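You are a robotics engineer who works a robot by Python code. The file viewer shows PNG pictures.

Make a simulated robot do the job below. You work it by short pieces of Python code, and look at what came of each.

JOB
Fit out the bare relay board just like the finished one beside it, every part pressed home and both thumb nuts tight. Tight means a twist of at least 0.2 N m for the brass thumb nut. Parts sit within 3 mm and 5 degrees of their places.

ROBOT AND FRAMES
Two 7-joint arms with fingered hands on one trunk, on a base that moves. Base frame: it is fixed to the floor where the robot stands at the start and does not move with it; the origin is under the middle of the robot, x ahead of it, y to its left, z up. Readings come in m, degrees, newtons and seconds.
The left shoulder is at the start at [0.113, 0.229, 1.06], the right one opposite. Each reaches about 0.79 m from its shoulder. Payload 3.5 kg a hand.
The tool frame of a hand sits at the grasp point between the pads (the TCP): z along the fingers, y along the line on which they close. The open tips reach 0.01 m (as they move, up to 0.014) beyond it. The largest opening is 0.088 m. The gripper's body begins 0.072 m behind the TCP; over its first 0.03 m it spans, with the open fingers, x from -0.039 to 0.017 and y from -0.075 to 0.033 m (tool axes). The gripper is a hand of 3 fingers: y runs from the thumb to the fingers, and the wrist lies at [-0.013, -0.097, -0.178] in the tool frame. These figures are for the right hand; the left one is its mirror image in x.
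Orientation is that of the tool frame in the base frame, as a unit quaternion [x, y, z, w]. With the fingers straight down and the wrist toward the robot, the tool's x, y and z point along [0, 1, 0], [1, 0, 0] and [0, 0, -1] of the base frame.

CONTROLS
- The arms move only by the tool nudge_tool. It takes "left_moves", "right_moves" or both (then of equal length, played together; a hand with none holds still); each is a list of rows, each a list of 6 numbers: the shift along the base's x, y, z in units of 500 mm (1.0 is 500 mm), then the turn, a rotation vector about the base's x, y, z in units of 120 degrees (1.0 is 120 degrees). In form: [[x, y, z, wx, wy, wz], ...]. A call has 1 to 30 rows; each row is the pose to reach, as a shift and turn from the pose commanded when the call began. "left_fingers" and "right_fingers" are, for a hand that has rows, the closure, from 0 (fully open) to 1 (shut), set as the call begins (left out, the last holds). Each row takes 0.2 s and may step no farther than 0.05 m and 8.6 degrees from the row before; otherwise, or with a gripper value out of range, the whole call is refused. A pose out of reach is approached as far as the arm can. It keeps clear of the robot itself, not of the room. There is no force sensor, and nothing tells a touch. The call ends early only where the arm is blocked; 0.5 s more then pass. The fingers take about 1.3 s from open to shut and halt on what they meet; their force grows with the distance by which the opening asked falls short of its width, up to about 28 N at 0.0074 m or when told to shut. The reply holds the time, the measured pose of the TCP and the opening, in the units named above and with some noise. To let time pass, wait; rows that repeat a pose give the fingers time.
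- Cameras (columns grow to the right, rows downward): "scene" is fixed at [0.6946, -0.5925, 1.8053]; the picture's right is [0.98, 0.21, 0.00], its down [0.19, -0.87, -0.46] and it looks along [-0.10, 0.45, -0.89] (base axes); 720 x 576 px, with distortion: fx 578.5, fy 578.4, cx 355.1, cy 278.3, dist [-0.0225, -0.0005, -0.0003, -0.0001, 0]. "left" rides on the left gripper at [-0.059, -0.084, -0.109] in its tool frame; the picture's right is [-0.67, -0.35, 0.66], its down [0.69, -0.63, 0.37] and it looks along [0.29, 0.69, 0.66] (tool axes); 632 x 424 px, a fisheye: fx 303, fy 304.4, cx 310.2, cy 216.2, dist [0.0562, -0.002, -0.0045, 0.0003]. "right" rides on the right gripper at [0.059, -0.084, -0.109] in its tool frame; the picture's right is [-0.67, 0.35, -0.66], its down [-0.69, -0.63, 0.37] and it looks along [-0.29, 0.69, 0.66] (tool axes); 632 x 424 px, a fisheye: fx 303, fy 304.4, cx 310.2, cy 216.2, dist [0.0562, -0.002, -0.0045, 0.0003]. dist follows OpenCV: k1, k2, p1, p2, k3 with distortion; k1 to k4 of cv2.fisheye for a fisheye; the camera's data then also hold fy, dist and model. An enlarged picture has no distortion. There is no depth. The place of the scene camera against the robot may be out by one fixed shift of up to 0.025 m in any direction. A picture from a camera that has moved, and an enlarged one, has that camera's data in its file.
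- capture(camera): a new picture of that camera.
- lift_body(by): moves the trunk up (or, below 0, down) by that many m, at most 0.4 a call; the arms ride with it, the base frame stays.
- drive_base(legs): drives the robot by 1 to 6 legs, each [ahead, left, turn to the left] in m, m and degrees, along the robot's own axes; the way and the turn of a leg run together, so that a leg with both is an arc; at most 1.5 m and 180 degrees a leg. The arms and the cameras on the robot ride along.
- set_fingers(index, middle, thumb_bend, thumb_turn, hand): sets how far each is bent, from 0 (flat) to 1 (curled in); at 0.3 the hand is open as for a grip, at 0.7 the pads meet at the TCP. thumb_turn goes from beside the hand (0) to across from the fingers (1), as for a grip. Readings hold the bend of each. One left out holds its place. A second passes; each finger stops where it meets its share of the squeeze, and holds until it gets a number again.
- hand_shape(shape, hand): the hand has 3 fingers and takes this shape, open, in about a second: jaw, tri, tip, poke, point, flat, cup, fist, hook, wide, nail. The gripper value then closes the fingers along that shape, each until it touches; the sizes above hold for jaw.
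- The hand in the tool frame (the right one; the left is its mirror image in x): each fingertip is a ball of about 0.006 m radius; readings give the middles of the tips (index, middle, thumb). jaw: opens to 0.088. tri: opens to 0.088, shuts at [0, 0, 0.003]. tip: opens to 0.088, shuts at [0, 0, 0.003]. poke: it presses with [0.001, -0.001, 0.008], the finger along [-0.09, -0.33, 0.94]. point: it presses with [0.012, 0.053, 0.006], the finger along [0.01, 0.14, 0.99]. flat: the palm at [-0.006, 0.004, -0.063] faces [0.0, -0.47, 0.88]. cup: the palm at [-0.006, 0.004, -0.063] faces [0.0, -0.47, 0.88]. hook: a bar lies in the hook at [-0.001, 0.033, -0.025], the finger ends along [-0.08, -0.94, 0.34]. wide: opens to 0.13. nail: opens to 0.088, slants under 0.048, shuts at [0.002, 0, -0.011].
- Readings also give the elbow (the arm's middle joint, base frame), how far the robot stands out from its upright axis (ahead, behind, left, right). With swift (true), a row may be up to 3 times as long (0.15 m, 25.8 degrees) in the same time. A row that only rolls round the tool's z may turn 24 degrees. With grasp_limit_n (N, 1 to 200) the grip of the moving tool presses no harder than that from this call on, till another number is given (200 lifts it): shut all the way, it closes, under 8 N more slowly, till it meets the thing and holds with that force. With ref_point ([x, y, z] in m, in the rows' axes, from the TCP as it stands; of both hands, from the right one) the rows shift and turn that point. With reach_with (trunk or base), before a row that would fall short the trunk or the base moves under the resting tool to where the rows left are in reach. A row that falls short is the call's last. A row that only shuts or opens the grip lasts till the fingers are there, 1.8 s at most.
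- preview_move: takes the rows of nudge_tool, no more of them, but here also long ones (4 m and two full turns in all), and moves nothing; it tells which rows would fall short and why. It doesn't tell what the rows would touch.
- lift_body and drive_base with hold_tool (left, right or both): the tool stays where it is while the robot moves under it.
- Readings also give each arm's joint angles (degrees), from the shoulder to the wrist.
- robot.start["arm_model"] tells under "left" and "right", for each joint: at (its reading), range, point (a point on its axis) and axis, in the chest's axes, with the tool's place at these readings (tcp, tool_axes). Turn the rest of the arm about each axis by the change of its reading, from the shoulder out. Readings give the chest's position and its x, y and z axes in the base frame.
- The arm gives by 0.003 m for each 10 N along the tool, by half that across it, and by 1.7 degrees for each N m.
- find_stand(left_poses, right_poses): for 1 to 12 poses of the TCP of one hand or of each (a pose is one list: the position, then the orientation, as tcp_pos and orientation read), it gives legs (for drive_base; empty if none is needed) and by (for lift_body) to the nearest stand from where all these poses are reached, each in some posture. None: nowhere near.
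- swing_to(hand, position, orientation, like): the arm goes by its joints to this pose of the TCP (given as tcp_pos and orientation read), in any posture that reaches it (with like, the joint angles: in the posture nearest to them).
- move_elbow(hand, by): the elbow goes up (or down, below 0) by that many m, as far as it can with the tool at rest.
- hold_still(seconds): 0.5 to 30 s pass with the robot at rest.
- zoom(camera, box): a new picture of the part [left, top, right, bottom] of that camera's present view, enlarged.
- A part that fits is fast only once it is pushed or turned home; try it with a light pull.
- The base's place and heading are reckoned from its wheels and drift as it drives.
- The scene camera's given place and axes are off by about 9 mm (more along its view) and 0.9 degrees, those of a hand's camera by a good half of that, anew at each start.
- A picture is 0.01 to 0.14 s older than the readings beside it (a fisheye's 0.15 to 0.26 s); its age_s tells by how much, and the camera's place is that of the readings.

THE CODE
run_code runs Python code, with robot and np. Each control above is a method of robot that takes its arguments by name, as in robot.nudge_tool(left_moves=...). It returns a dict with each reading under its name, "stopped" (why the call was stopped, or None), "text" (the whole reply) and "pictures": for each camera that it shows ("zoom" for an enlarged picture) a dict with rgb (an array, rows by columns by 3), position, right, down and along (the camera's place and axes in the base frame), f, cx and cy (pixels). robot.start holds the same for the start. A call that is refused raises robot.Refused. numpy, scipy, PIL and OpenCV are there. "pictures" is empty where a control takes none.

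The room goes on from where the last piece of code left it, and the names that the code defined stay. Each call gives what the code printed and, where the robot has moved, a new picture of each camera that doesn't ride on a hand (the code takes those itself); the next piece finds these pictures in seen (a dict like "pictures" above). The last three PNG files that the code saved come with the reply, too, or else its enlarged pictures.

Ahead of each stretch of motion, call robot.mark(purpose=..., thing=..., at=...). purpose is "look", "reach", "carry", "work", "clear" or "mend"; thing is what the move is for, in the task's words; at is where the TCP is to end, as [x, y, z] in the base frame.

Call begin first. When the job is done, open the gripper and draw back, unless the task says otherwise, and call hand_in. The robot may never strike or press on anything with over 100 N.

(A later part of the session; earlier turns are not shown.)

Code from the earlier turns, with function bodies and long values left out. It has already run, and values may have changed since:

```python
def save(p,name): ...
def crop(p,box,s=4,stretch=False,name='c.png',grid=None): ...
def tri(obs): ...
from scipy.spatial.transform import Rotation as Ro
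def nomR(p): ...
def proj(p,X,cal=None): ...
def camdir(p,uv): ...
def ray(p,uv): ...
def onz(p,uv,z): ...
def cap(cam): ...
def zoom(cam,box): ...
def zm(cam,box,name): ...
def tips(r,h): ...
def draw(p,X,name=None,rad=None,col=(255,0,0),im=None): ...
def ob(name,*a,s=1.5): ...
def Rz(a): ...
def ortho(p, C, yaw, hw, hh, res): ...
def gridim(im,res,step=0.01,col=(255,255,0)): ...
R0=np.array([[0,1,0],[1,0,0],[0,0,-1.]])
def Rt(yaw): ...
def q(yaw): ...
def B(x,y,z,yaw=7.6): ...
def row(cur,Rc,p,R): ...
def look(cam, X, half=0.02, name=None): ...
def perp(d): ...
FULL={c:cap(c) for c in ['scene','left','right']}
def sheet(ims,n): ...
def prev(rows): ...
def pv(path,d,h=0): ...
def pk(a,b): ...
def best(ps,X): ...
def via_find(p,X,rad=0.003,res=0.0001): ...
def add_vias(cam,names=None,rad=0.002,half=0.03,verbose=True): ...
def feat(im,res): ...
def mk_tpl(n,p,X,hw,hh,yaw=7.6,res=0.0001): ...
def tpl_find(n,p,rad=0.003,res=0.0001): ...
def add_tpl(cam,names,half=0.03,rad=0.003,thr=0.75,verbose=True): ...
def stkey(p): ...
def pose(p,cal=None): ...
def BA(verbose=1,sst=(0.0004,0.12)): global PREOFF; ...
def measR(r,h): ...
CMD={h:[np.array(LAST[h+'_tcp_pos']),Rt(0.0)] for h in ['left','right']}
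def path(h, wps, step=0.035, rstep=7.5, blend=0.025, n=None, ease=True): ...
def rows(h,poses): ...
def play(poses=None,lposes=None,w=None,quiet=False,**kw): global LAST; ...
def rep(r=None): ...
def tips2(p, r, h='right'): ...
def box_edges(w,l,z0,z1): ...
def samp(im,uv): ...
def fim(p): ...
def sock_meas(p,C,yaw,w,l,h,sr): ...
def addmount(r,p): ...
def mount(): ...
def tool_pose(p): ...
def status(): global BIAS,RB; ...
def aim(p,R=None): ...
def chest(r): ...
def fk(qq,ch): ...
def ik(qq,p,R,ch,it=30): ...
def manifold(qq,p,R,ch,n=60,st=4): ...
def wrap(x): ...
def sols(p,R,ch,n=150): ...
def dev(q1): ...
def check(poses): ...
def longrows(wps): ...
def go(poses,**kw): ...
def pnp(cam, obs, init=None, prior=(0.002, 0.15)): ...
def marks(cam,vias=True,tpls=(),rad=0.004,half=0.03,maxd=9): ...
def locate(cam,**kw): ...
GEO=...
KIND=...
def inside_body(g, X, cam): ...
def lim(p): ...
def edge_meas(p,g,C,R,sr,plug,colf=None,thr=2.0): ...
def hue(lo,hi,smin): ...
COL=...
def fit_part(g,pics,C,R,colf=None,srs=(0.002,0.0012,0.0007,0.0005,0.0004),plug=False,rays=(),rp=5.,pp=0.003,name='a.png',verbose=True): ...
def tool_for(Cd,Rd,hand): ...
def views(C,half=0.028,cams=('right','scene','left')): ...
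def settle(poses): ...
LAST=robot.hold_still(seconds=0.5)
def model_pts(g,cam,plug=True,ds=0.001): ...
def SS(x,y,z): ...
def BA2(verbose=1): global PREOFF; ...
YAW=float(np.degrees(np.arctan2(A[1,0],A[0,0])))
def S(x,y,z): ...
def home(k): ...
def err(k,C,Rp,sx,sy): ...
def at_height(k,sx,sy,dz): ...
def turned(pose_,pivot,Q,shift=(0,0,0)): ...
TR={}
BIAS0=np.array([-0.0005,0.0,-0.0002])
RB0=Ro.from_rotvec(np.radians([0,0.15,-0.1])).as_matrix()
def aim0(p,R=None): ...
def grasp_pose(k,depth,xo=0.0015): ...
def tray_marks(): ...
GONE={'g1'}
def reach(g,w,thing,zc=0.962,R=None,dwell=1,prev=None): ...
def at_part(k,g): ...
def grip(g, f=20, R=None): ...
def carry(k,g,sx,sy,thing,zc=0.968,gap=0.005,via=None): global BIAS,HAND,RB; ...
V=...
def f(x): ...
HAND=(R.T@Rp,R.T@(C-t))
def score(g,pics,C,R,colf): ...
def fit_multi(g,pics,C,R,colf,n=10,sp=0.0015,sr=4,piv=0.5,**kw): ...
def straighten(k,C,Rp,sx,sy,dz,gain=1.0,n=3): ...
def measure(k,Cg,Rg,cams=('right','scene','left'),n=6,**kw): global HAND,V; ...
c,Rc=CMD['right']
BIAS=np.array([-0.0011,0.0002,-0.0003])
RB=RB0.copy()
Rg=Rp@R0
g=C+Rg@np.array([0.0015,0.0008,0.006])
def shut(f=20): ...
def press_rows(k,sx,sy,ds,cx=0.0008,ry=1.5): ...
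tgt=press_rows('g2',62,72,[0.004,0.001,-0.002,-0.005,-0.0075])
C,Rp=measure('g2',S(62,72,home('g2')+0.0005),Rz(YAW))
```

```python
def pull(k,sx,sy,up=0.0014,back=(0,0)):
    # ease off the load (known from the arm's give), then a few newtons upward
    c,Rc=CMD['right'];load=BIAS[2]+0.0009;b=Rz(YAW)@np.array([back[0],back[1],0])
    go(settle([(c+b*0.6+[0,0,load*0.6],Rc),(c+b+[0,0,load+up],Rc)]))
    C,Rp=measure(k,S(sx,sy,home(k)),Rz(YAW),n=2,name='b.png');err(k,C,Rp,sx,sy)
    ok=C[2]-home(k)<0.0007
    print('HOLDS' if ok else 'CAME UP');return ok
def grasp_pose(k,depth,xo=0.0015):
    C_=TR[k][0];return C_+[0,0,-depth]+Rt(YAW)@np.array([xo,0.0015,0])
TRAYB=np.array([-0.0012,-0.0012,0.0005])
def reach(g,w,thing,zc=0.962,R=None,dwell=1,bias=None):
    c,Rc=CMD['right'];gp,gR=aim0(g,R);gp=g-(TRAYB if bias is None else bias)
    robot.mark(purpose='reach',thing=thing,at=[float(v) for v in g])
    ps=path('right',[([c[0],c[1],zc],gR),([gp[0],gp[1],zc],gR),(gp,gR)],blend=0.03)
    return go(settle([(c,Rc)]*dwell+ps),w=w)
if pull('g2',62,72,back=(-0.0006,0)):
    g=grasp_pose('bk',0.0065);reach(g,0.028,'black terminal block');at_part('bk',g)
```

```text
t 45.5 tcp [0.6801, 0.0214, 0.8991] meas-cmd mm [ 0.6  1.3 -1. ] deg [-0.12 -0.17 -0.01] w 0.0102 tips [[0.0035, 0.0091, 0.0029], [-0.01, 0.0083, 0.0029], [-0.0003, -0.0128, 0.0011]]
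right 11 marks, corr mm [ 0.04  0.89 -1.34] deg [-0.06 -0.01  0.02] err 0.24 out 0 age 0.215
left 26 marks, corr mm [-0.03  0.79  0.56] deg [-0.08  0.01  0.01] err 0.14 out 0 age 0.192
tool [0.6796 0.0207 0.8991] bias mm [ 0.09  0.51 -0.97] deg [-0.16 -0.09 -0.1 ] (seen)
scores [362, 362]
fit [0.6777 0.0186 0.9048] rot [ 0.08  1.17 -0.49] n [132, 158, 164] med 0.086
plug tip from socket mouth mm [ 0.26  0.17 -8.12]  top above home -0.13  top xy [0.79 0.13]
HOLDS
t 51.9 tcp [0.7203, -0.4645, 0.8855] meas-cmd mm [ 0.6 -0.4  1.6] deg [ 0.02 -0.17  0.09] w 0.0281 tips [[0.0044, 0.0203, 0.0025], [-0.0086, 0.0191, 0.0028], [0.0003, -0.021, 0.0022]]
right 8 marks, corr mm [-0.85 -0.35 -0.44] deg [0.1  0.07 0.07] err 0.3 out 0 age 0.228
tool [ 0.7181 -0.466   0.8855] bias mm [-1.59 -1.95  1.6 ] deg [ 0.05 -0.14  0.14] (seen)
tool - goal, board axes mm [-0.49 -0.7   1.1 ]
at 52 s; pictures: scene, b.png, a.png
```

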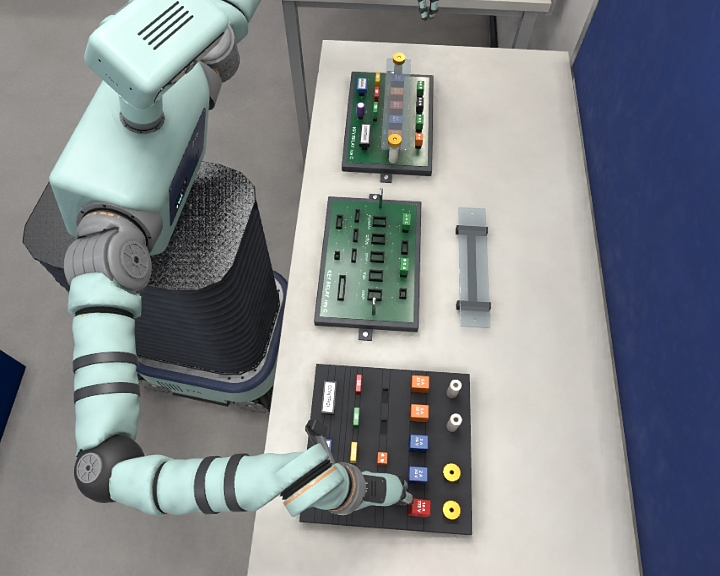

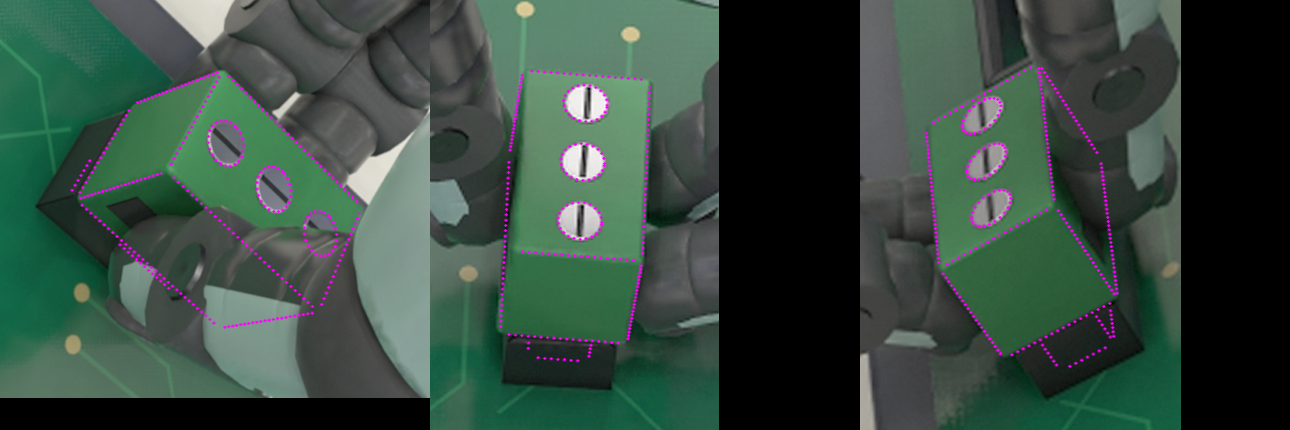

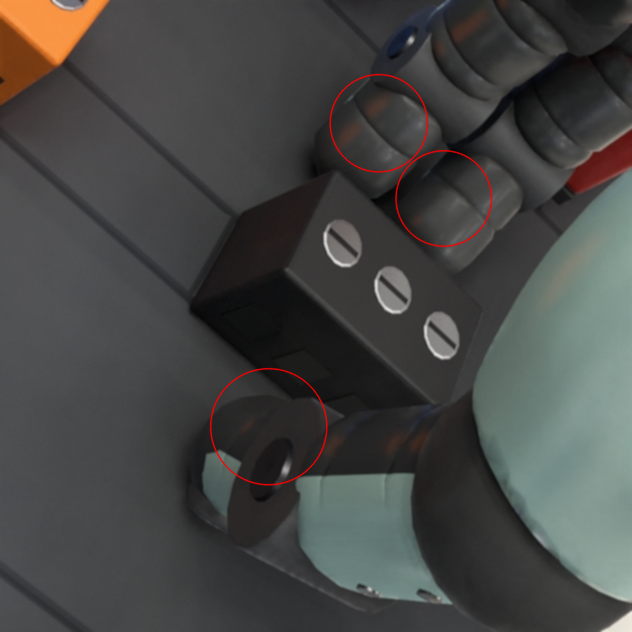

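```python
def shut(k,f=20,wexp=None):
    r=go([tuple(CMD['right'])],w=0,grasp_limit_n=f)
    G=GEO.get(KIND.get(k,''),{});we=wexp or G.get('w',2*G.get('r',0))
    if not we-0.007<r['right_grip_width']<we+0.001: raise RuntimeError('grip width %s'%r['right_grip_width'])
def carry(k,g,sx,sy,thing,zc=0.968,gap=0.005,via=None):
    global HAND,BIAS,RB
    G=GEO[KIND[k]];R,t=GP;HAND=(R.T@Rz(YAW),R.T@(TR[k][0]-t));GONE.add(k)
    c,Rc=CMD['right'];BIAS=BIAS0.copy();RB=RB0.copy()
    hp,hR=at_height(k,sx,sy,0.008+gap)
    robot.mark(purpose='carry',thing=thing,at=[float(v) for v in at_height(k,sx,sy,0)[0]])
    first=[(c+[0,0,0.005],Rc),(c+[0,0,0.016],Rc)];keep=CMD['right'];CMD['right']=list(first[-1])
    ps=path('right',[([c[0],c[1],zc],hR)]+([(via,hR)] if via is not None else [])+[([hp[0],hp[1],zc],hR),(hp,hR)],blend=0.025);CMD['right']=keep
    go(settle(first+ps))
    C,Rp=measure(k,None,None);err(k,C,Rp,sx,sy);print('in hand',HAND[1]);return C,Rp
BIAS0=np.array([-0.0009,0.0004,0.0])
GP=tool_pose(FULL['right'])
shut('bk')
C,Rp=carry('bk',g,62,24,'black terminal block')
```

```text
t 53.8 tcp [0.7205, -0.4644, 0.885] meas-cmd mm [ 0.8 -0.3  1.1] deg [-0.    0.15  0.25] w 0.0094 tips [[0.0036, 0.0094, 0.0034], [-0.0095, 0.0098, 0.0039], [-0.0006, -0.0125, 0.0019]]
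t 58.8 tcp [0.6858, -0.0277, 0.9133] meas-cmd mm [0.9 1.1 0.8] deg [-0.11  0.03 -0.15] w 0.0078 tips [[0.0021, 0.0101, 0.0035], [-0.0092, 0.01, 0.003], [-0.0013, -0.012, 0.0032]]
right 13 marks, corr mm [-0.57 -0.22 -1.39] deg [-0.02  0.03  0.14] err 0.15 out 0 age 0.221
left 26 marks, corr mm [-0.61  0.5   1.49] deg [ 0.   -0.05 -0.02] err 0.23 out 0 age 0.164
tool [ 0.6852 -0.028   0.9132] bias mm [0.27 0.81 0.69] deg [-0.22  0.15 -0.08] (seen)
scores [380, 380, 379, 372, 359, 172]
fit [ 0.6844 -0.0297  0.9188] rot [-1.43 -0.16 -1.44] n [159, 163, 195] med 0.107
plug tip from socket mouth mm [ 1.24 -1.15  5.87]  top above home 13.86  top xy [ 1.18 -0.5 ]
in hand [-0.0016 -0.001  -0.0056]
at 59 s; pictures: scene, a.png
```

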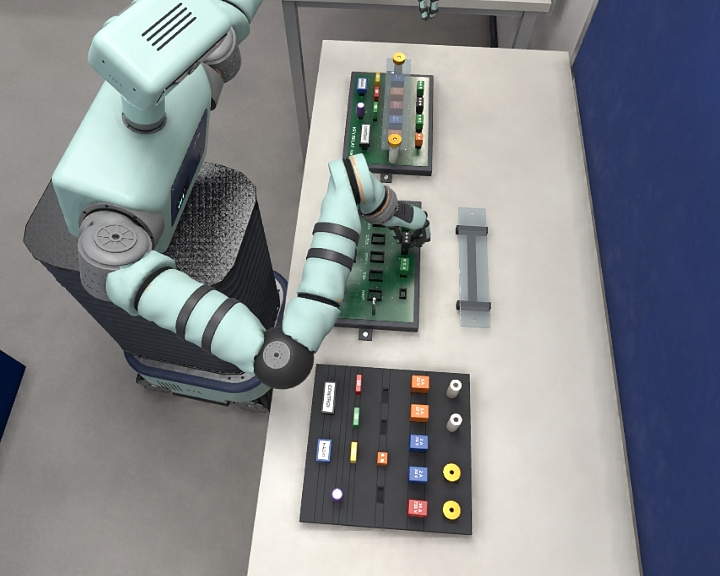

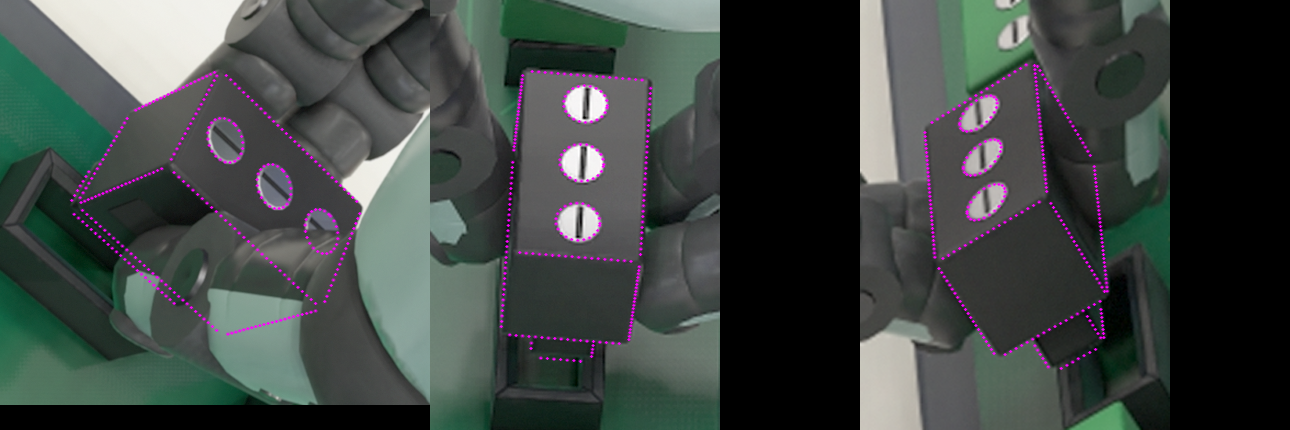

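```python
def press(k,sx,sy,thing,over=0.0075,cx=0.0003,ry=0.5,first=0.0095):
    robot.mark(purpose='work',thing=thing,at=[float(v) for v in at_height(k,sx,sy,0)[0]])
    ds=[first,0.0075,0.004,0.0005,-0.003,-over*0.8,-over]
    go(settle(press_rows(k,sx,sy,ds,cx,ry)))
    C,Rp=measure(k,S(sx,sy,home(k)+0.0005),Rz(YAW));err(k,C,Rp,sx,sy);print('in hand',HAND[1]);return C,Rp
C,Rp=press('bk',62,24,'black terminal block')
```

```text
t 61.1 tcp [0.6852, -0.0287, 0.8974] meas-cmd mm [ 1.3 -0.4  6.2] deg [-0.09 -0.3  -0.2 ] w 0.0092 tips [[0.0079, 0.009, 0.0029], [-0.0089, 0.01, 0.0033], [-0.0012, -0.0121, 0.0025]]
right 13 marks, corr mm [-0.42  0.8  -1.07] deg [0.04 0.07 0.14] err 0.18 out 0 age 0.233
left 24 marks, corr mm [-0.44  1.13  1.1 ] deg [-0.05 -0.01  0.01] err 0.13 out 0 age 0.176
tool [ 0.684  -0.028   0.8973] bias mm [0.1  0.29 6.08] deg [-0.09 -0.3  -0.19] (seen)
scores [386, 386, 380, 376, 341, 181]
fit [ 0.683  -0.0293  0.9047] rot [-0.19 -0.76  3.13] n [159, 160, 189] med 0.098
plug tip from socket mouth mm [ 0.21 -0.06 -8.19]  top above home -0.19  top xy [-0.14  0.02]
in hand [-0.001  -0.0012 -0.0075]
at 61 s; pictures: scene, a.png
```

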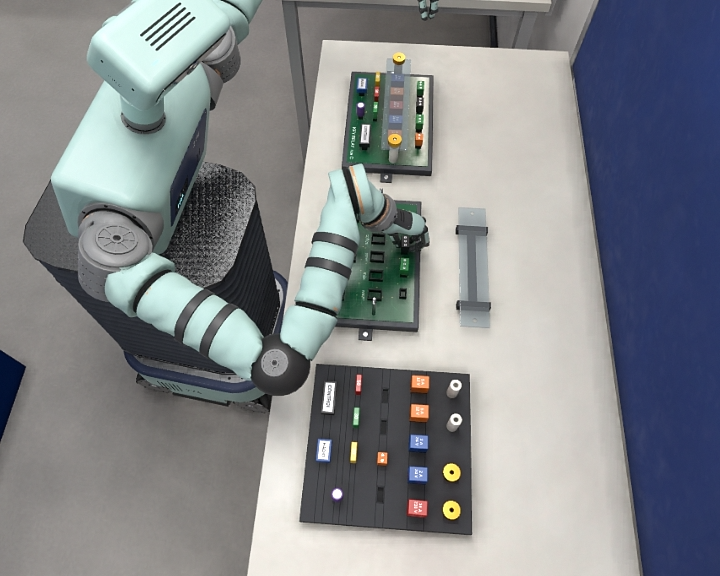

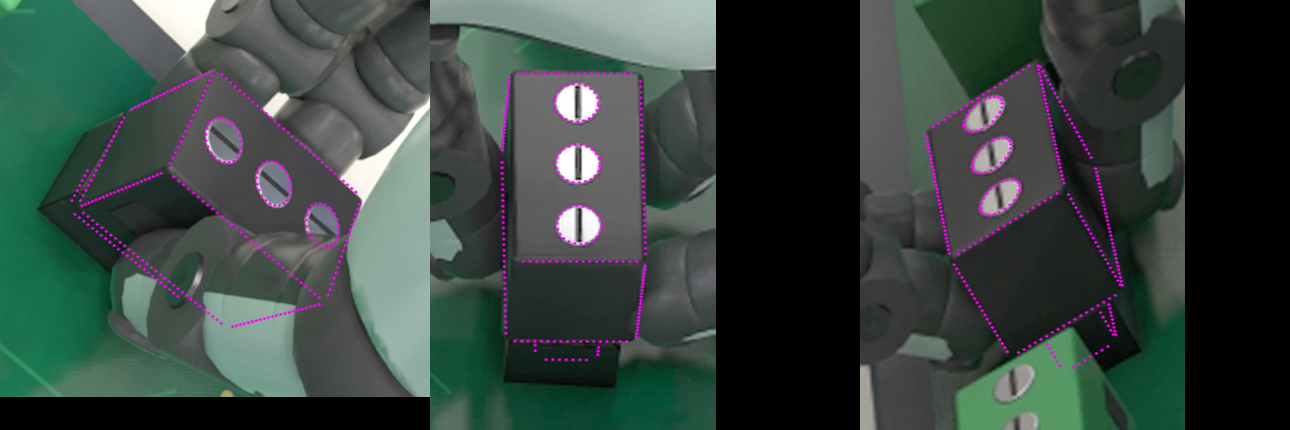

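```python
def pull(k,sx,sy,up=0.0014,back=(0,0),yaw=0.0):
    c,Rc=CMD['right'];load=BIAS[2]+0.0009;b=Rz(YAW)@np.array([back[0],back[1],0]);piv=S(sx,sy,c[2])
    go(settle([turned((c,Rc),piv,Rz(yaw),b*0.6+[0,0,load*0.5]),turned((c,Rc),piv,Rz(yaw),b+[0,0,load+up])]))
    C,Rp=measure(k,S(sx,sy,home(k)),Rz(YAW),n=3,name='b.png');err(k,C,Rp,sx,sy)
    ok=C[2]-home(k)<0.0007
    print('HOLDS' if ok else 'CAME UP');return ok
pull('bk',62,24,yaw=-3.0)
```

```text
t 61.9 tcp [0.684, -0.0295, 0.8984] meas-cmd mm [ 0.1 -1.2 -1.2] deg [-0.3   0.21  0.04] w 0.0084 tips [[0.0099, 0.0096, 0.0029], [-0.0089, 0.01, 0.0033], [-0.0012, -0.0121, 0.0025]]
right 13 marks, corr mm [ 0.33  1.22 -1.33] deg [0.06 0.03 0.08] err 0.23 out 0 age 0.215
left 25 marks, corr mm [-0.18  0.52  1.22] deg [ 0.01 -0.04 -0.01] err 0.16 out 0 age 0.191
tool [ 0.6847 -0.0287  0.8983] bias mm [ 0.79 -0.4  -1.23] deg [-0.31  0.31  0.11] (seen)
scores [383, 383, 382]
fit [ 0.683  -0.0294  0.9048] rot [-0.24 -0.38  2.89] n [153, 157, 190] med 0.09
plug tip from socket mouth mm [ 0.05 -0.15 -8.09]  top above home -0.09  top xy [-0.13 -0.05]
HOLDS
at 62 s; pictures: scene, b.png
```

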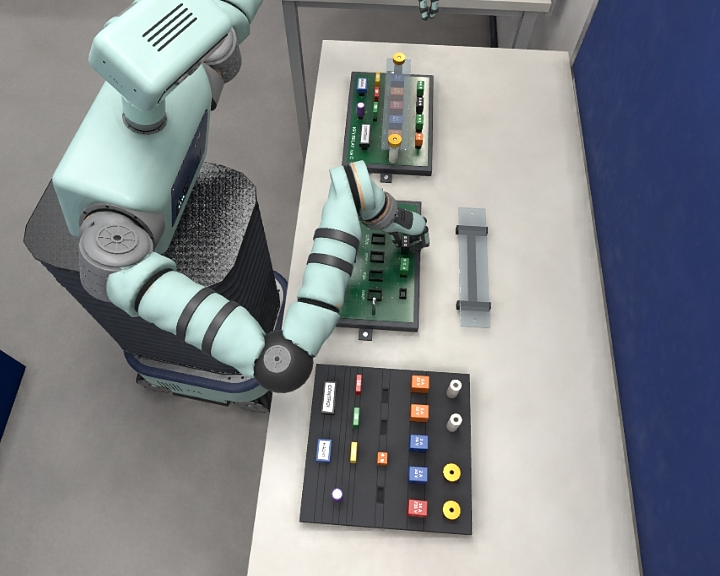

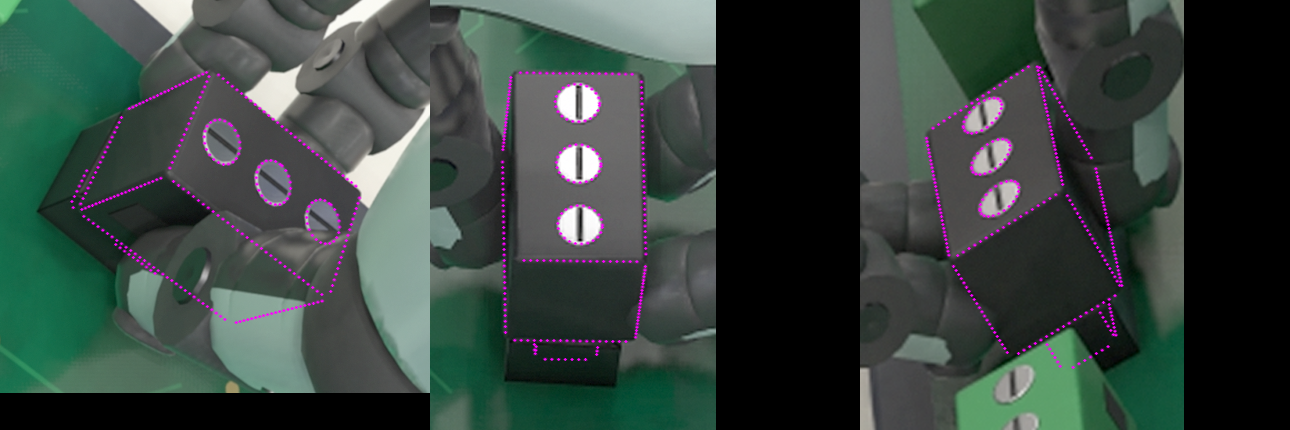

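```python
TRAYB=np.array([-0.0014,-0.0018,0.0010])
def at_part(k,g):
    global GP
    locate('right',tpls=tray_marks(),maxd=0.3);R,t=status();GP=(R,t)
    print('tool - goal, board axes mm',np.round(Rz(-YAW)@(t-g)*1000,2))
    p=look('right',g-[0,0,0.005],0.035);draw(p,t+np.array(LAST['right_fingertips'])@R.T,'a.png',0.006)
g=grasp_pose('or',0.0065,xo=0.0024);reach(g,0.028,'orange terminal block');at_part('or',g)
```

```text
t 67.5 tcp [0.7134, -0.4109, 0.8843] meas-cmd mm [ 0.4 -0.2  0.8] deg [ 0.09  0.07 -0.23] w 0.0281 tips [[0.0051, 0.0193, 0.0036], [-0.0095, 0.0196, 0.0031], [-0.0002, -0.0209, 0.0035]]
right 6 marks, corr mm [-1.2  -0.32 -0.95] deg [ 0.01 -0.03 -0.07] err 0.18 out 0 age 0.237
tool [ 0.7113 -0.413   0.8851] bias mm [-1.66 -2.31  1.66] deg [ 0.06  0.18 -0.24] (seen)
tool - goal, board axes mm [-0.32 -0.48  0.66]
at 68 s; pictures: scene, a.png
```

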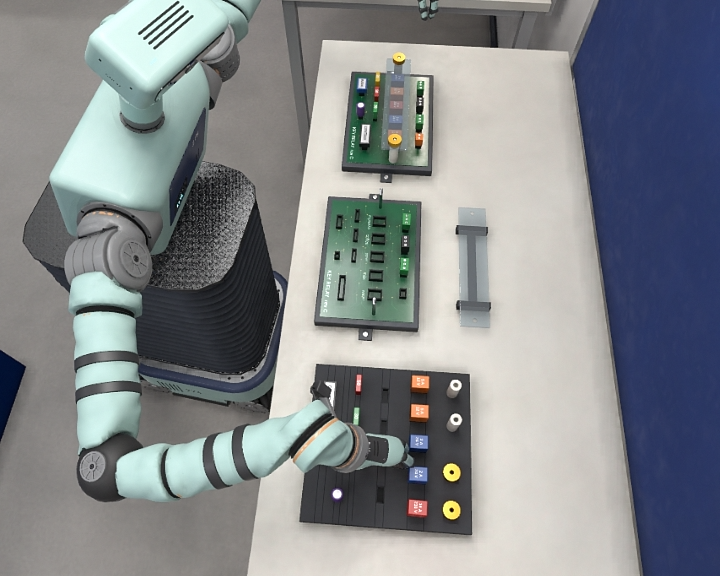

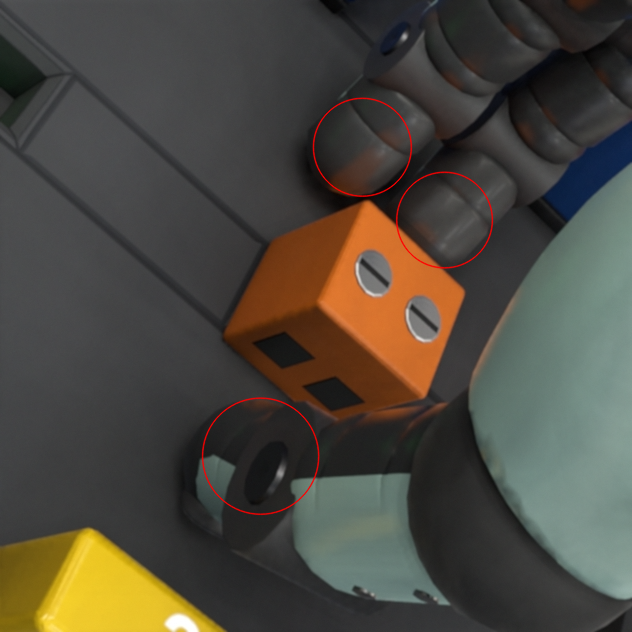

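```python
shut('or',f=10)
locate('right',tpls=[n for n in tray_marks() if n!='t_or'],maxd=0.3);R,t=status();GP=(R,t)
p=look('right',g-[0,0,0.005],0.03)
C,Rp=fit_part(GEO['term2'],[p],TR['or'][0],Rz(YAW),COL['or'],name='b.png');print(R.T@(C-t));save(p,'a.png')
```

```text
t 68.2 tcp [0.7126, -0.4122, 0.8845] meas-cmd mm [-0.4 -1.5  1. ] deg [ 0.08  0.24 -0.23] w 0.0142 tips [[0.0049, 0.0144, 0.0038], [-0.0089, 0.0123, 0.0039], [-0.0008, -0.0171, 0.0031]]
right 6 marks, corr mm [-1.98 -1.99 -0.44] deg [-0.05  0.06  0.09] err 0.4 out 0 age 0.235
tool [ 0.7104 -0.4131  0.8854] bias mm [-2.56 -2.39  1.94] deg [ 0.    0.29 -0.24] (seen)
fit [ 0.7093 -0.4144  0.8923] rot [-0.93 -1.32  0.31] n [133] med 0.052
[-0.0012 -0.0013 -0.0068]
at 68 s; pictures: scene, b.png, a.png
```

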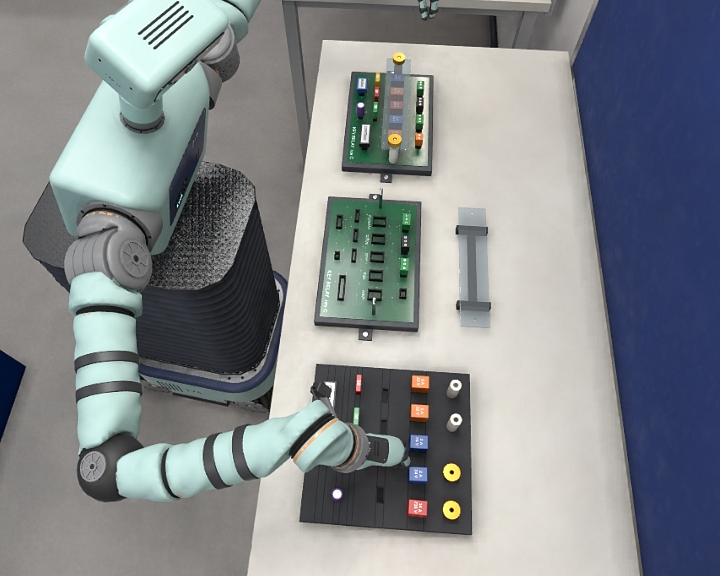

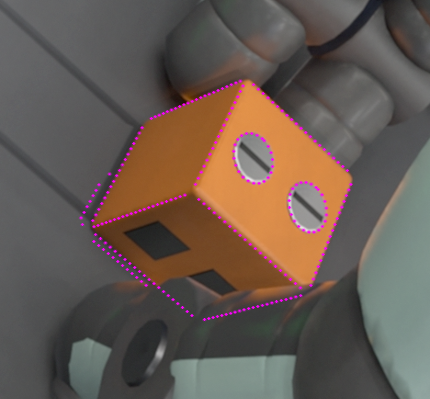

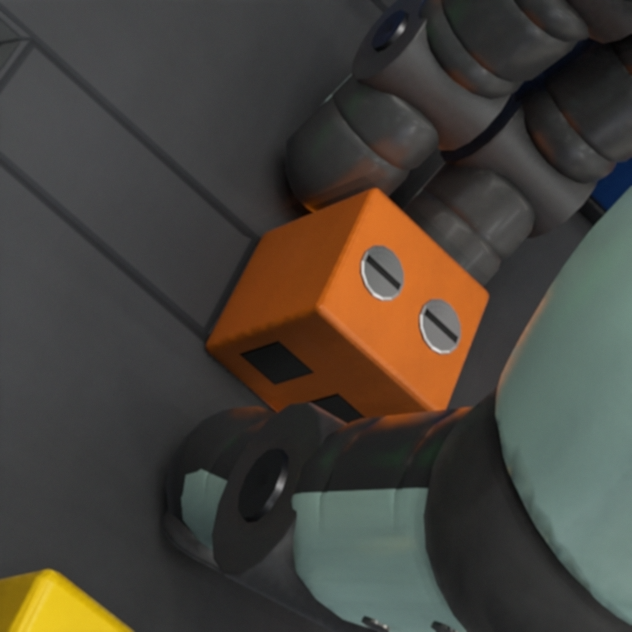

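```python
LAST=robot.hold_still(seconds=0.5);rep()
locate('right',tpls=[n for n in tray_marks() if n!='t_or'],maxd=0.3);R,t=status();GP=(R,t)
p=look('right',g-[0,0,0.005],0.03)
C,Rp=fit_part(GEO['term2'],[p],TR['or'][0],Rz(YAW),COL['or'],name='b.png');print(R.T@(C-t));save(p,'a.png')
```

```text
t 68.8 tcp [0.7133, -0.4106, 0.886] meas-cmd mm [0.3 0.1 2.5] deg [ 0.08  0.24 -0.07] w 0.0088 tips [[0.0043, 0.0093, 0.0029], [-0.0096, 0.0095, 0.0044], [0.0002, -0.0135, 0.0029]]
right 6 marks, corr mm [-0.96 -1.86  0.11] deg [-0.02  0.01  0.06] err 0.31 out 0 age 0.211
tool [ 0.7114 -0.4126  0.8857] bias mm [-1.59 -1.91  2.21] deg [ 0.03  0.27 -0.23] (seen)
fit [ 0.7076 -0.4143  0.8929] rot [-1.06 -2.91 -0.23] n [107] med 0.056
[-0.0012 -0.004  -0.0072]
at 69 s; pictures: scene, b.png, a.png
```

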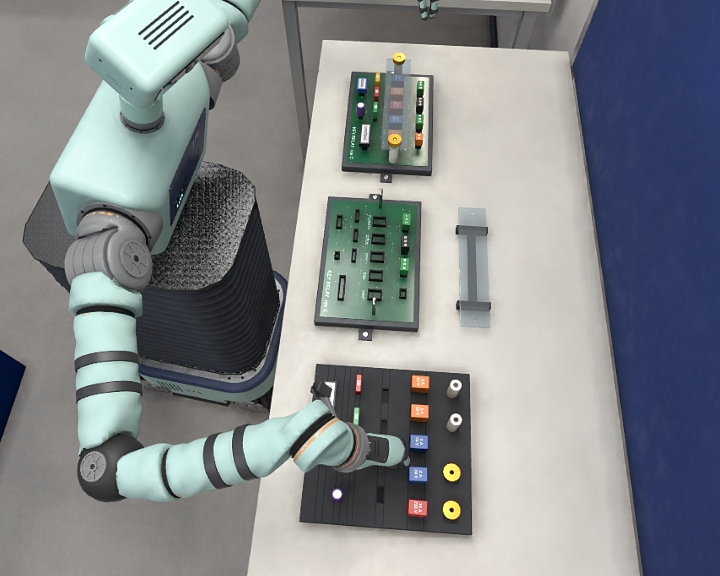

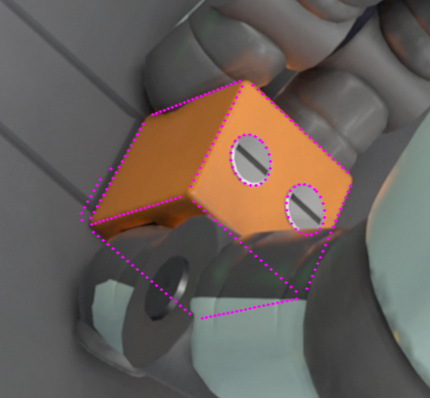

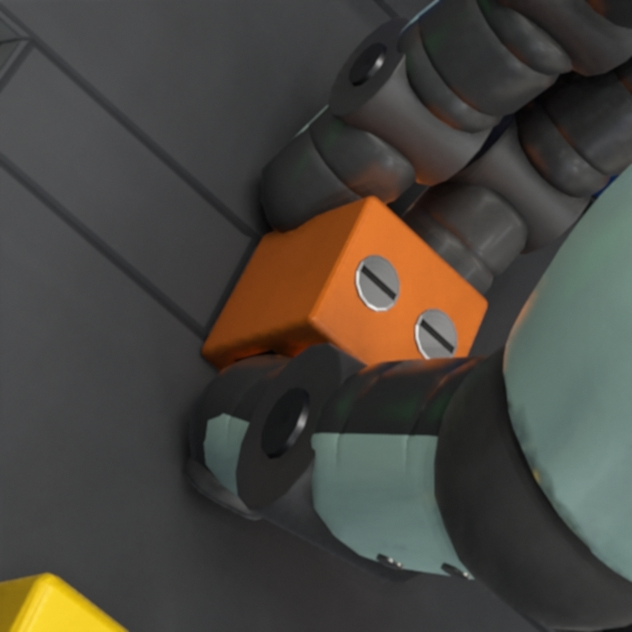

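```python
def shut(k,f=20,wexp=None,n=6):
    r=go([tuple(CMD['right'])]*n,w=0,grasp_limit_n=f)
    G=GEO.get(KIND.get(k,''),{});we=wexp or G.get('w',2*G.get('r',0))
    if not we-0.009<r['right_grip_width']<we+0.001: raise RuntimeError('grip width %s'%r['right_grip_width'])
BIAS0=np.array([-0.0004,0.0004,0.0003])
TR['or']=(TR['or'][0]-[0.0005,0,0],TR['or'][1])
C,Rp=carry('or',g,62,-72,'orange terminal block')
```

```text
t 72.8 tcp [0.6975, -0.1211, 0.9104] meas-cmd mm [ 0.2  1.6 -1.9] deg [ 0.06 -0.05  0.06] w 0.0093 tips [[0.0043, 0.0093, 0.0029], [-0.0098, 0.01, 0.003], [-0.0008, -0.0129, 0.0028]]
right 17 marks, corr mm [ 0.19  0.72 -0.62] deg [-0.03 -0.08  0.02] err 0.2 out 0 age 0.236
left 27 marks, corr mm [-1.12  0.41  1.87] deg [ 0.   -0.11 -0.02] err 0.16 out 0 age 0.179
tool [ 0.6968 -0.1223  0.9114] bias mm [-0.51  0.41 -0.94] deg [-0.08  0.11 -0.08] (seen)
scores [267, 266, 265, 265, 265, 262]
fit [ 0.6951 -0.1251  0.9175] rot [-0.73 -0.43 -0.2 ] n [103, 124, 137] med 0.094
plug tip from socket mouth mm [-0.15 -0.61  4.59]  top above home 12.58  top xy [-0.34 -0.28]
in hand [-0.0026 -0.002  -0.0061]
at 73 s; pictures: scene, a.png
```

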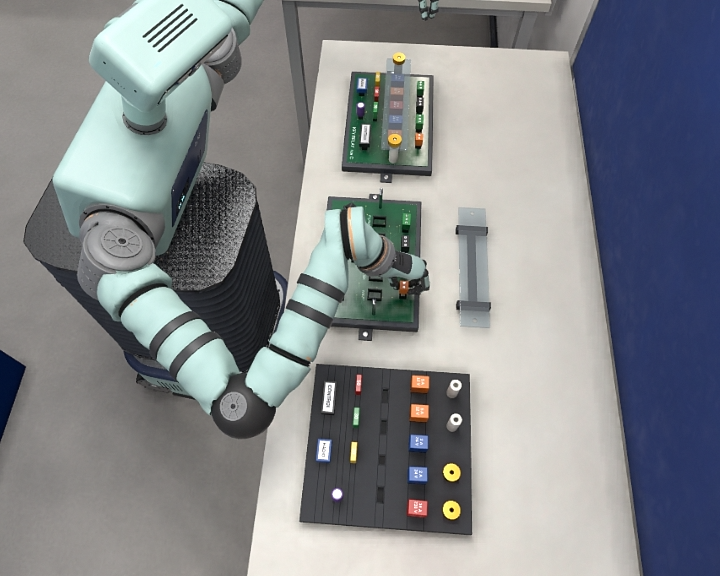

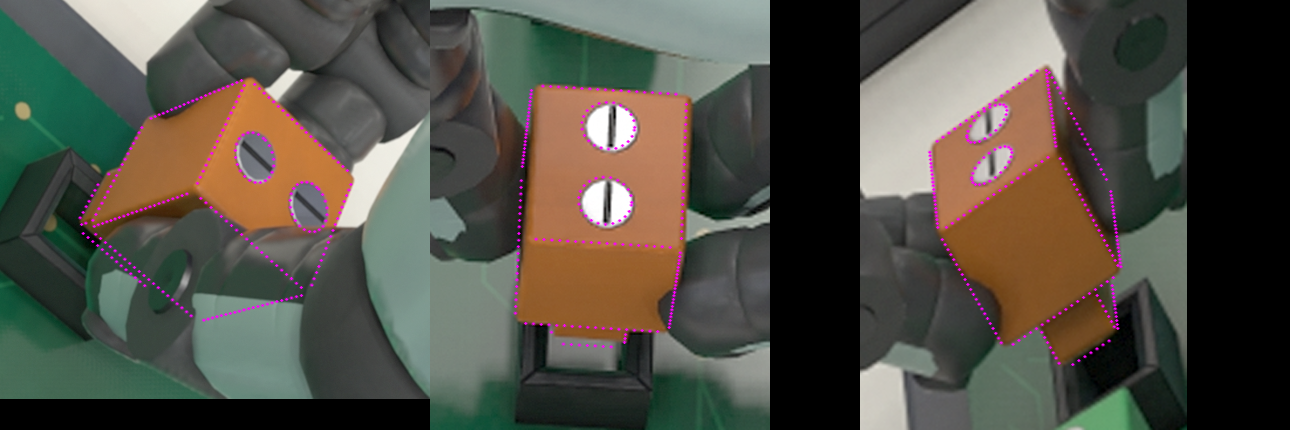

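```python
robot.mark(purpose='carry',thing='orange terminal block',at=[float(v) for v in at_height('or',62,-72,0.005)[0]])
go(settle([at_height('or',62,-72,d) for d in(0.0095,0.007,0.0045,0.0028)]))
C,Rp=measure('or',S(62,-72,home('or')+0.005),Rz(YAW));err('or',C,Rp,62,-72);print(HAND[1])
```

```text
t 74.1 tcp [0.6977, -0.1219, 0.9052] meas-cmd mm [0.1 0.4 2.6] deg [ 0.02 -0.2   0.18] w 0.0094 tips [[0.0043, 0.0093, 0.0029], [-0.0098, 0.01, 0.003], [-0.0008, -0.0129, 0.0028]]
right 17 marks, corr mm [-1.63 -0.96 -1.06] deg [ 0.1  -0.02  0.07] err 0.24 out 0 age 0.223
left 27 marks, corr mm [-0.99  0.87  1.22] deg [-0.07 -0.11  0.  ] err 0.28 out 0 age 0.166
tool [ 0.697  -0.1223  0.9044] bias mm [-0.54  0.06  1.86] deg [-0.07 -0.11  0.06] (seen)
scores [284, 284, 284, 284, 284, 282]
fit [ 0.6954 -0.125   0.9113] rot [-0.53  0.25  0.01] n [107, 125, 137] med 0.085
plug tip from socket mouth mm [-0.13 -0.49 -1.64]  top above home 6.36  top xy [-0.02 -0.25]
[-0.0025 -0.002  -0.0069]
at 74 s; pictures: scene, a.png
```

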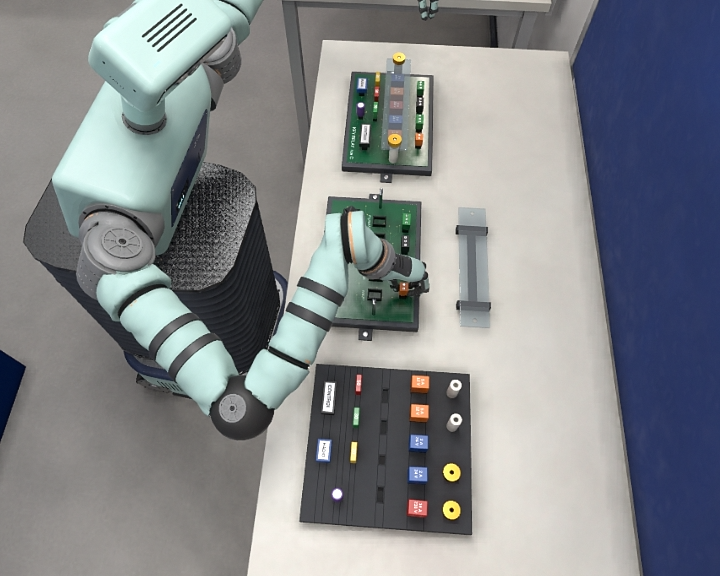

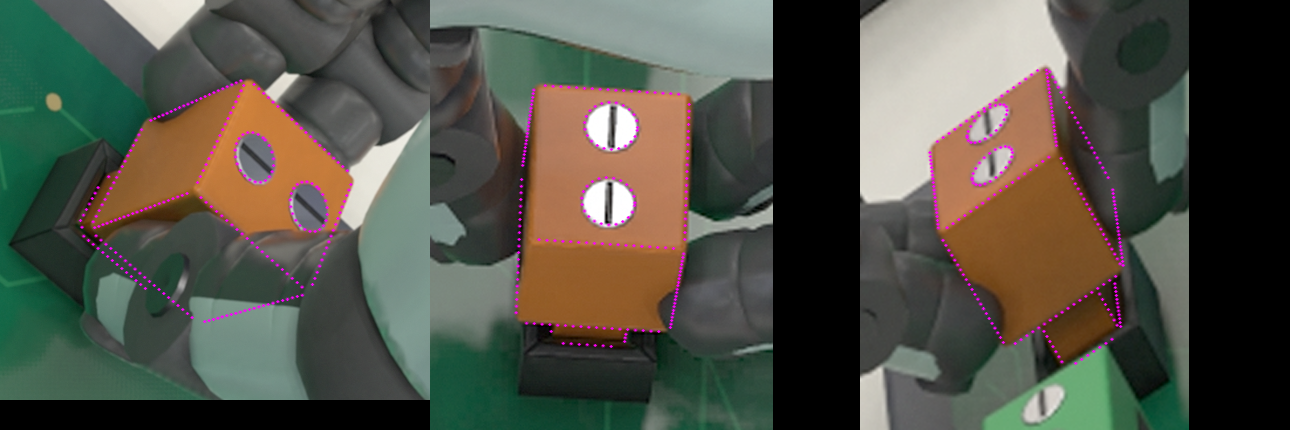

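```python
c,Rc=CMD['right']
BIAS=np.array([-0.0005,0.0002,-0.0004]);RB=RB0.copy()
hp,hR=aim(S(62,-72,0.928))
robot.mark(purpose='reach',thing='top of the orange terminal block',at=[float(v) for v in S(62,-72,0.92)])
go([(c,Rc),(c+[0,0,0.002],Rc),(c+[0,0,0.012],Rc),(hp,hR)],w=0.027)
LAST=robot.hand_shape(shape='poke',hand='right');print(LAST['text'])
C,Rp=measure('or',C,Rp);err('or',C,Rp,62,-72)
R,t=status();look('left',t+[0,0,0.02],0.07,'b');look('scene',t+[0,0,0.01],0.06,'c');
```

```text
t 76.4 tcp [0.6946, -0.125, 0.9287] meas-cmd mm [-1.3 -0.   0.3] deg [-0.14 -0.18  0.25] w 0.0245 tips [[0.0048, 0.0187, 0.0026], [-0.0081, 0.0183, 0.0028], [0.0002, -0.0214, 0.003]]
time_s: 78.0
left_tcp_pos: [0.6206, 0.3626, 1.1112]
left_orientation: [0.939, 0.343, -0.003, 0.001]
left_grip_width: 0.0876
left_shape: jaw
left_bend: [0.3, 0.3, 0.3, 0.97]
left_fingertips: [[-0.0052, 0.0495, 0.0027], [0.009, 0.05, 0.0029], [0.0002, -0.05, 0.001]]
left_joint angles: [98.6, 102.0, -47.4, 92.0, 158.9, -105.1, 9.6]
left_elbow: [0.3287, 0.5088, 1.1406]
right_tcp_pos: [0.6947, -0.125, 0.9284]
right_orientation: [0.658, 0.753, 0.0, 0.003]
right_grip_width: 0.0
right_shape: poke
right_bend: [0.65, 0.9, 1.0, 0.93]
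right_fingertips: [[0.0005, 0.0063, 0.0039], [-0.007, -0.0024, -0.0352], [0.01, 0.0009, -0.0302]]
right_joint angles: [84.7, 57.2, -45.3, 115.8, 94.9, -112.5, 98.5]
right_elbow: [0.5005, -0.4082, 1.0159]
trunk travel left (down, up): [-0.125, 0.33]
robot x, y, heading: [0.1339, -0.0026, 0.1]
stands out: [0.6, 0.245, 0.575, 0.475]
chest position: [0.1952, -0.0012, 1.0376]
chest axes: [[0.958, -0.0004, -0.2869], [0.0002, 1.0, -0.0008], [0.2869, 0.0007, 0.958]]
right 18 marks, corr mm [-0.62 -0.33 -0.94] deg [ 0.03 -0.04  0.02] err 0.21 out 0 age 0.215
left 27 marks, corr mm [-0.56  0.86  1.02] deg [-0.07 -0.04  0.02] err 0.16 out 0 age 0.191
tool [ 0.695  -0.1253  0.9281] bias mm [-0.92 -0.33 -0.33] deg [-0.19 -0.07  0.17] (seen)
scores [325, 324, 209, 127, 116, 109]
fit [ 0.6959 -0.1292  0.9107] rot [ 9.09 -0.05  0.06] n [126, 115, 149] med 0.063
plug tip from socket mouth mm [-0.04 -0.35 -1.89]  top above home 5.78  top xy [-0.06 -4.45]
tool [ 0.695  -0.1253  0.9281] bias mm [-0.92 -0.33 -0.33] deg [-0.19 -0.07  0.17] (seen)
at 78 s; pictures: scene, a.png, b.png, c.png
```

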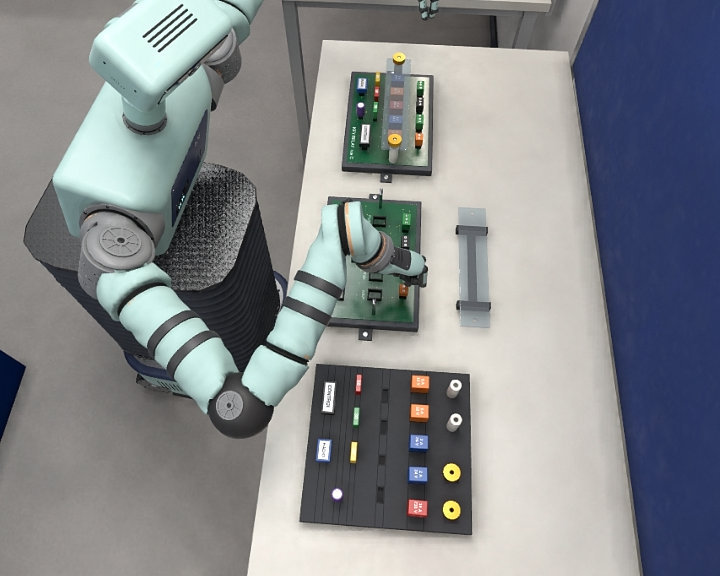

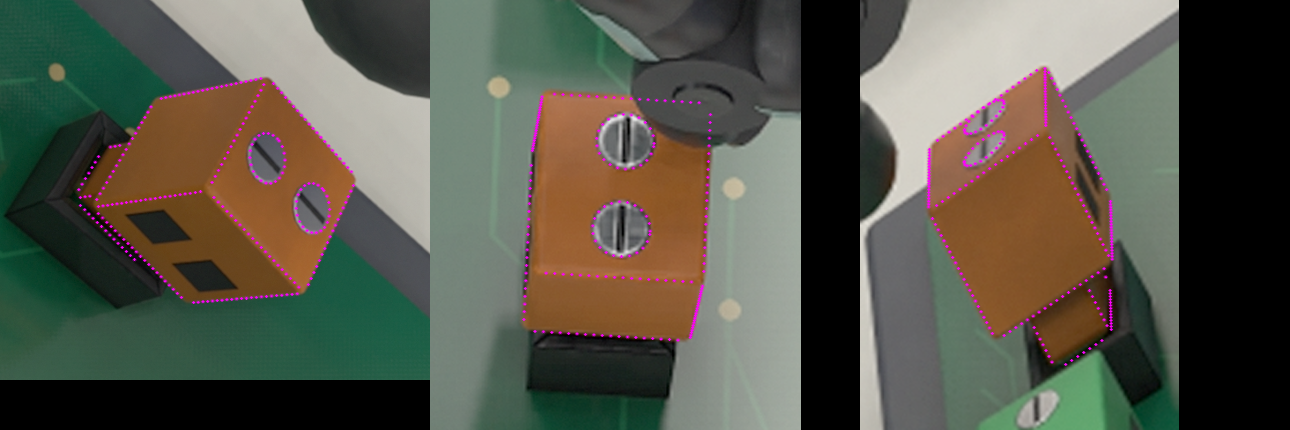

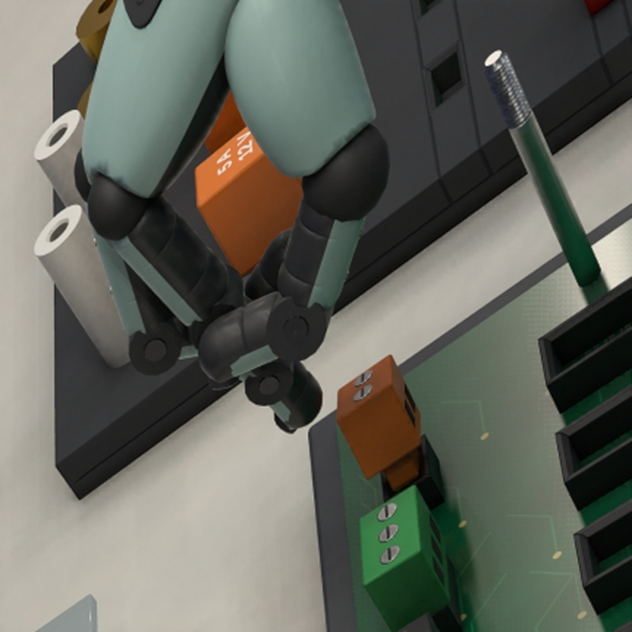

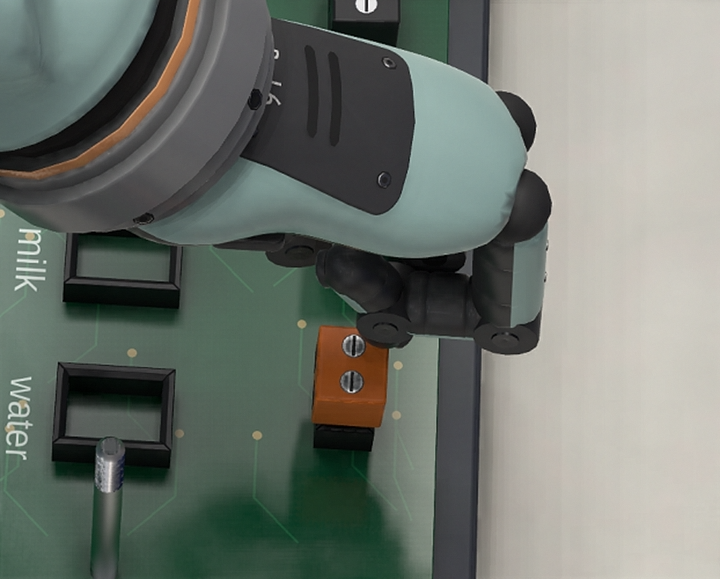

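```python
TIP=np.array([0.0005,0.0063,0.0039])
def tip_at(sx,sy,dx,dy,z,R=None):
    R=Rt(YAW) if R is None else R
    P=S(sx,sy,z+0.006)+Rz(YAW)@np.array([dx,dy,0]);return aim(P-R@TIP,R)
BIAS=np.array([-0.0007,-0.0001,-0.0004])
z0=C[2]+0.0002
robot.mark(purpose='work',thing='orange terminal block',at=[float(v) for v in tip_at(62,-72,0,0,home('or'))[0]])
go(settle([tip_at(62,-72,0,-0.0045,z0+0.003),tip_at(62,-72,0,-0.0045,z0-0.0008),tip_at(62,-72,0,-0.002,z0-0.001),tip_at(62,-72,0,0.0003,z0-0.0015),tip_at(62,-72,0.0003,0.0003,z0-0.0035)]))
C,Rp=measure('or',S(62,-72,home('or')+0.005),Rz(YAW),n=10);err('or',C,Rp,62,-72)
R,t=status();print('tip',Rz(-YAW)@(t+R@np.array(LAST['right_fingertips'][0])-S(62,-72,C[2]))*1000);save(V[2],'b.png');save(V[1],'c.png')
```

```text
t 79.8 tcp [0.6898, -0.1259, 0.9204] meas-cmd mm [-0.4 -0.2  2.7] deg [ 0.22 -0.28  0.04] w 0.0 tips [[0.0028, -0.0017, 0.0017], [-0.0082, -0.0029, -0.0395], [0.0053, -0.003, -0.0331]]
right 19 marks, corr mm [-0.46  0.46 -1.16] deg [-0.04  0.01 -0.07] err 0.23 out 0 age 0.211
left 27 marks, corr mm [-0.95  0.71  1.48] deg [-0.03 -0.1  -0.01] err 0.23 out 0 age 0.187
tool [ 0.6887 -0.1255  0.9201] bias mm [-1.49  0.16  2.36] deg [ 0.13 -0.26 -0.04] (seen)
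scores [248, 235, 234, 234, 234, 199]
fit [ 0.692  -0.1237  0.9102] rot [-4.39 -7.34  0.23] n [99, 91, 123] med 0.08
plug tip from socket mouth mm [ 0.   -0.46 -2.4 ]  top above home 5.31  top xy [-3.32  1.51]
tool [ 0.6887 -0.1255  0.9201] bias mm [-1.49  0.16  2.36] deg [ 0.13 -0.26 -0.04] (seen)
tip [-8.429   2.9742  8.1409]
at 80 s; pictures: scene, a.png, b.png, c.png
```

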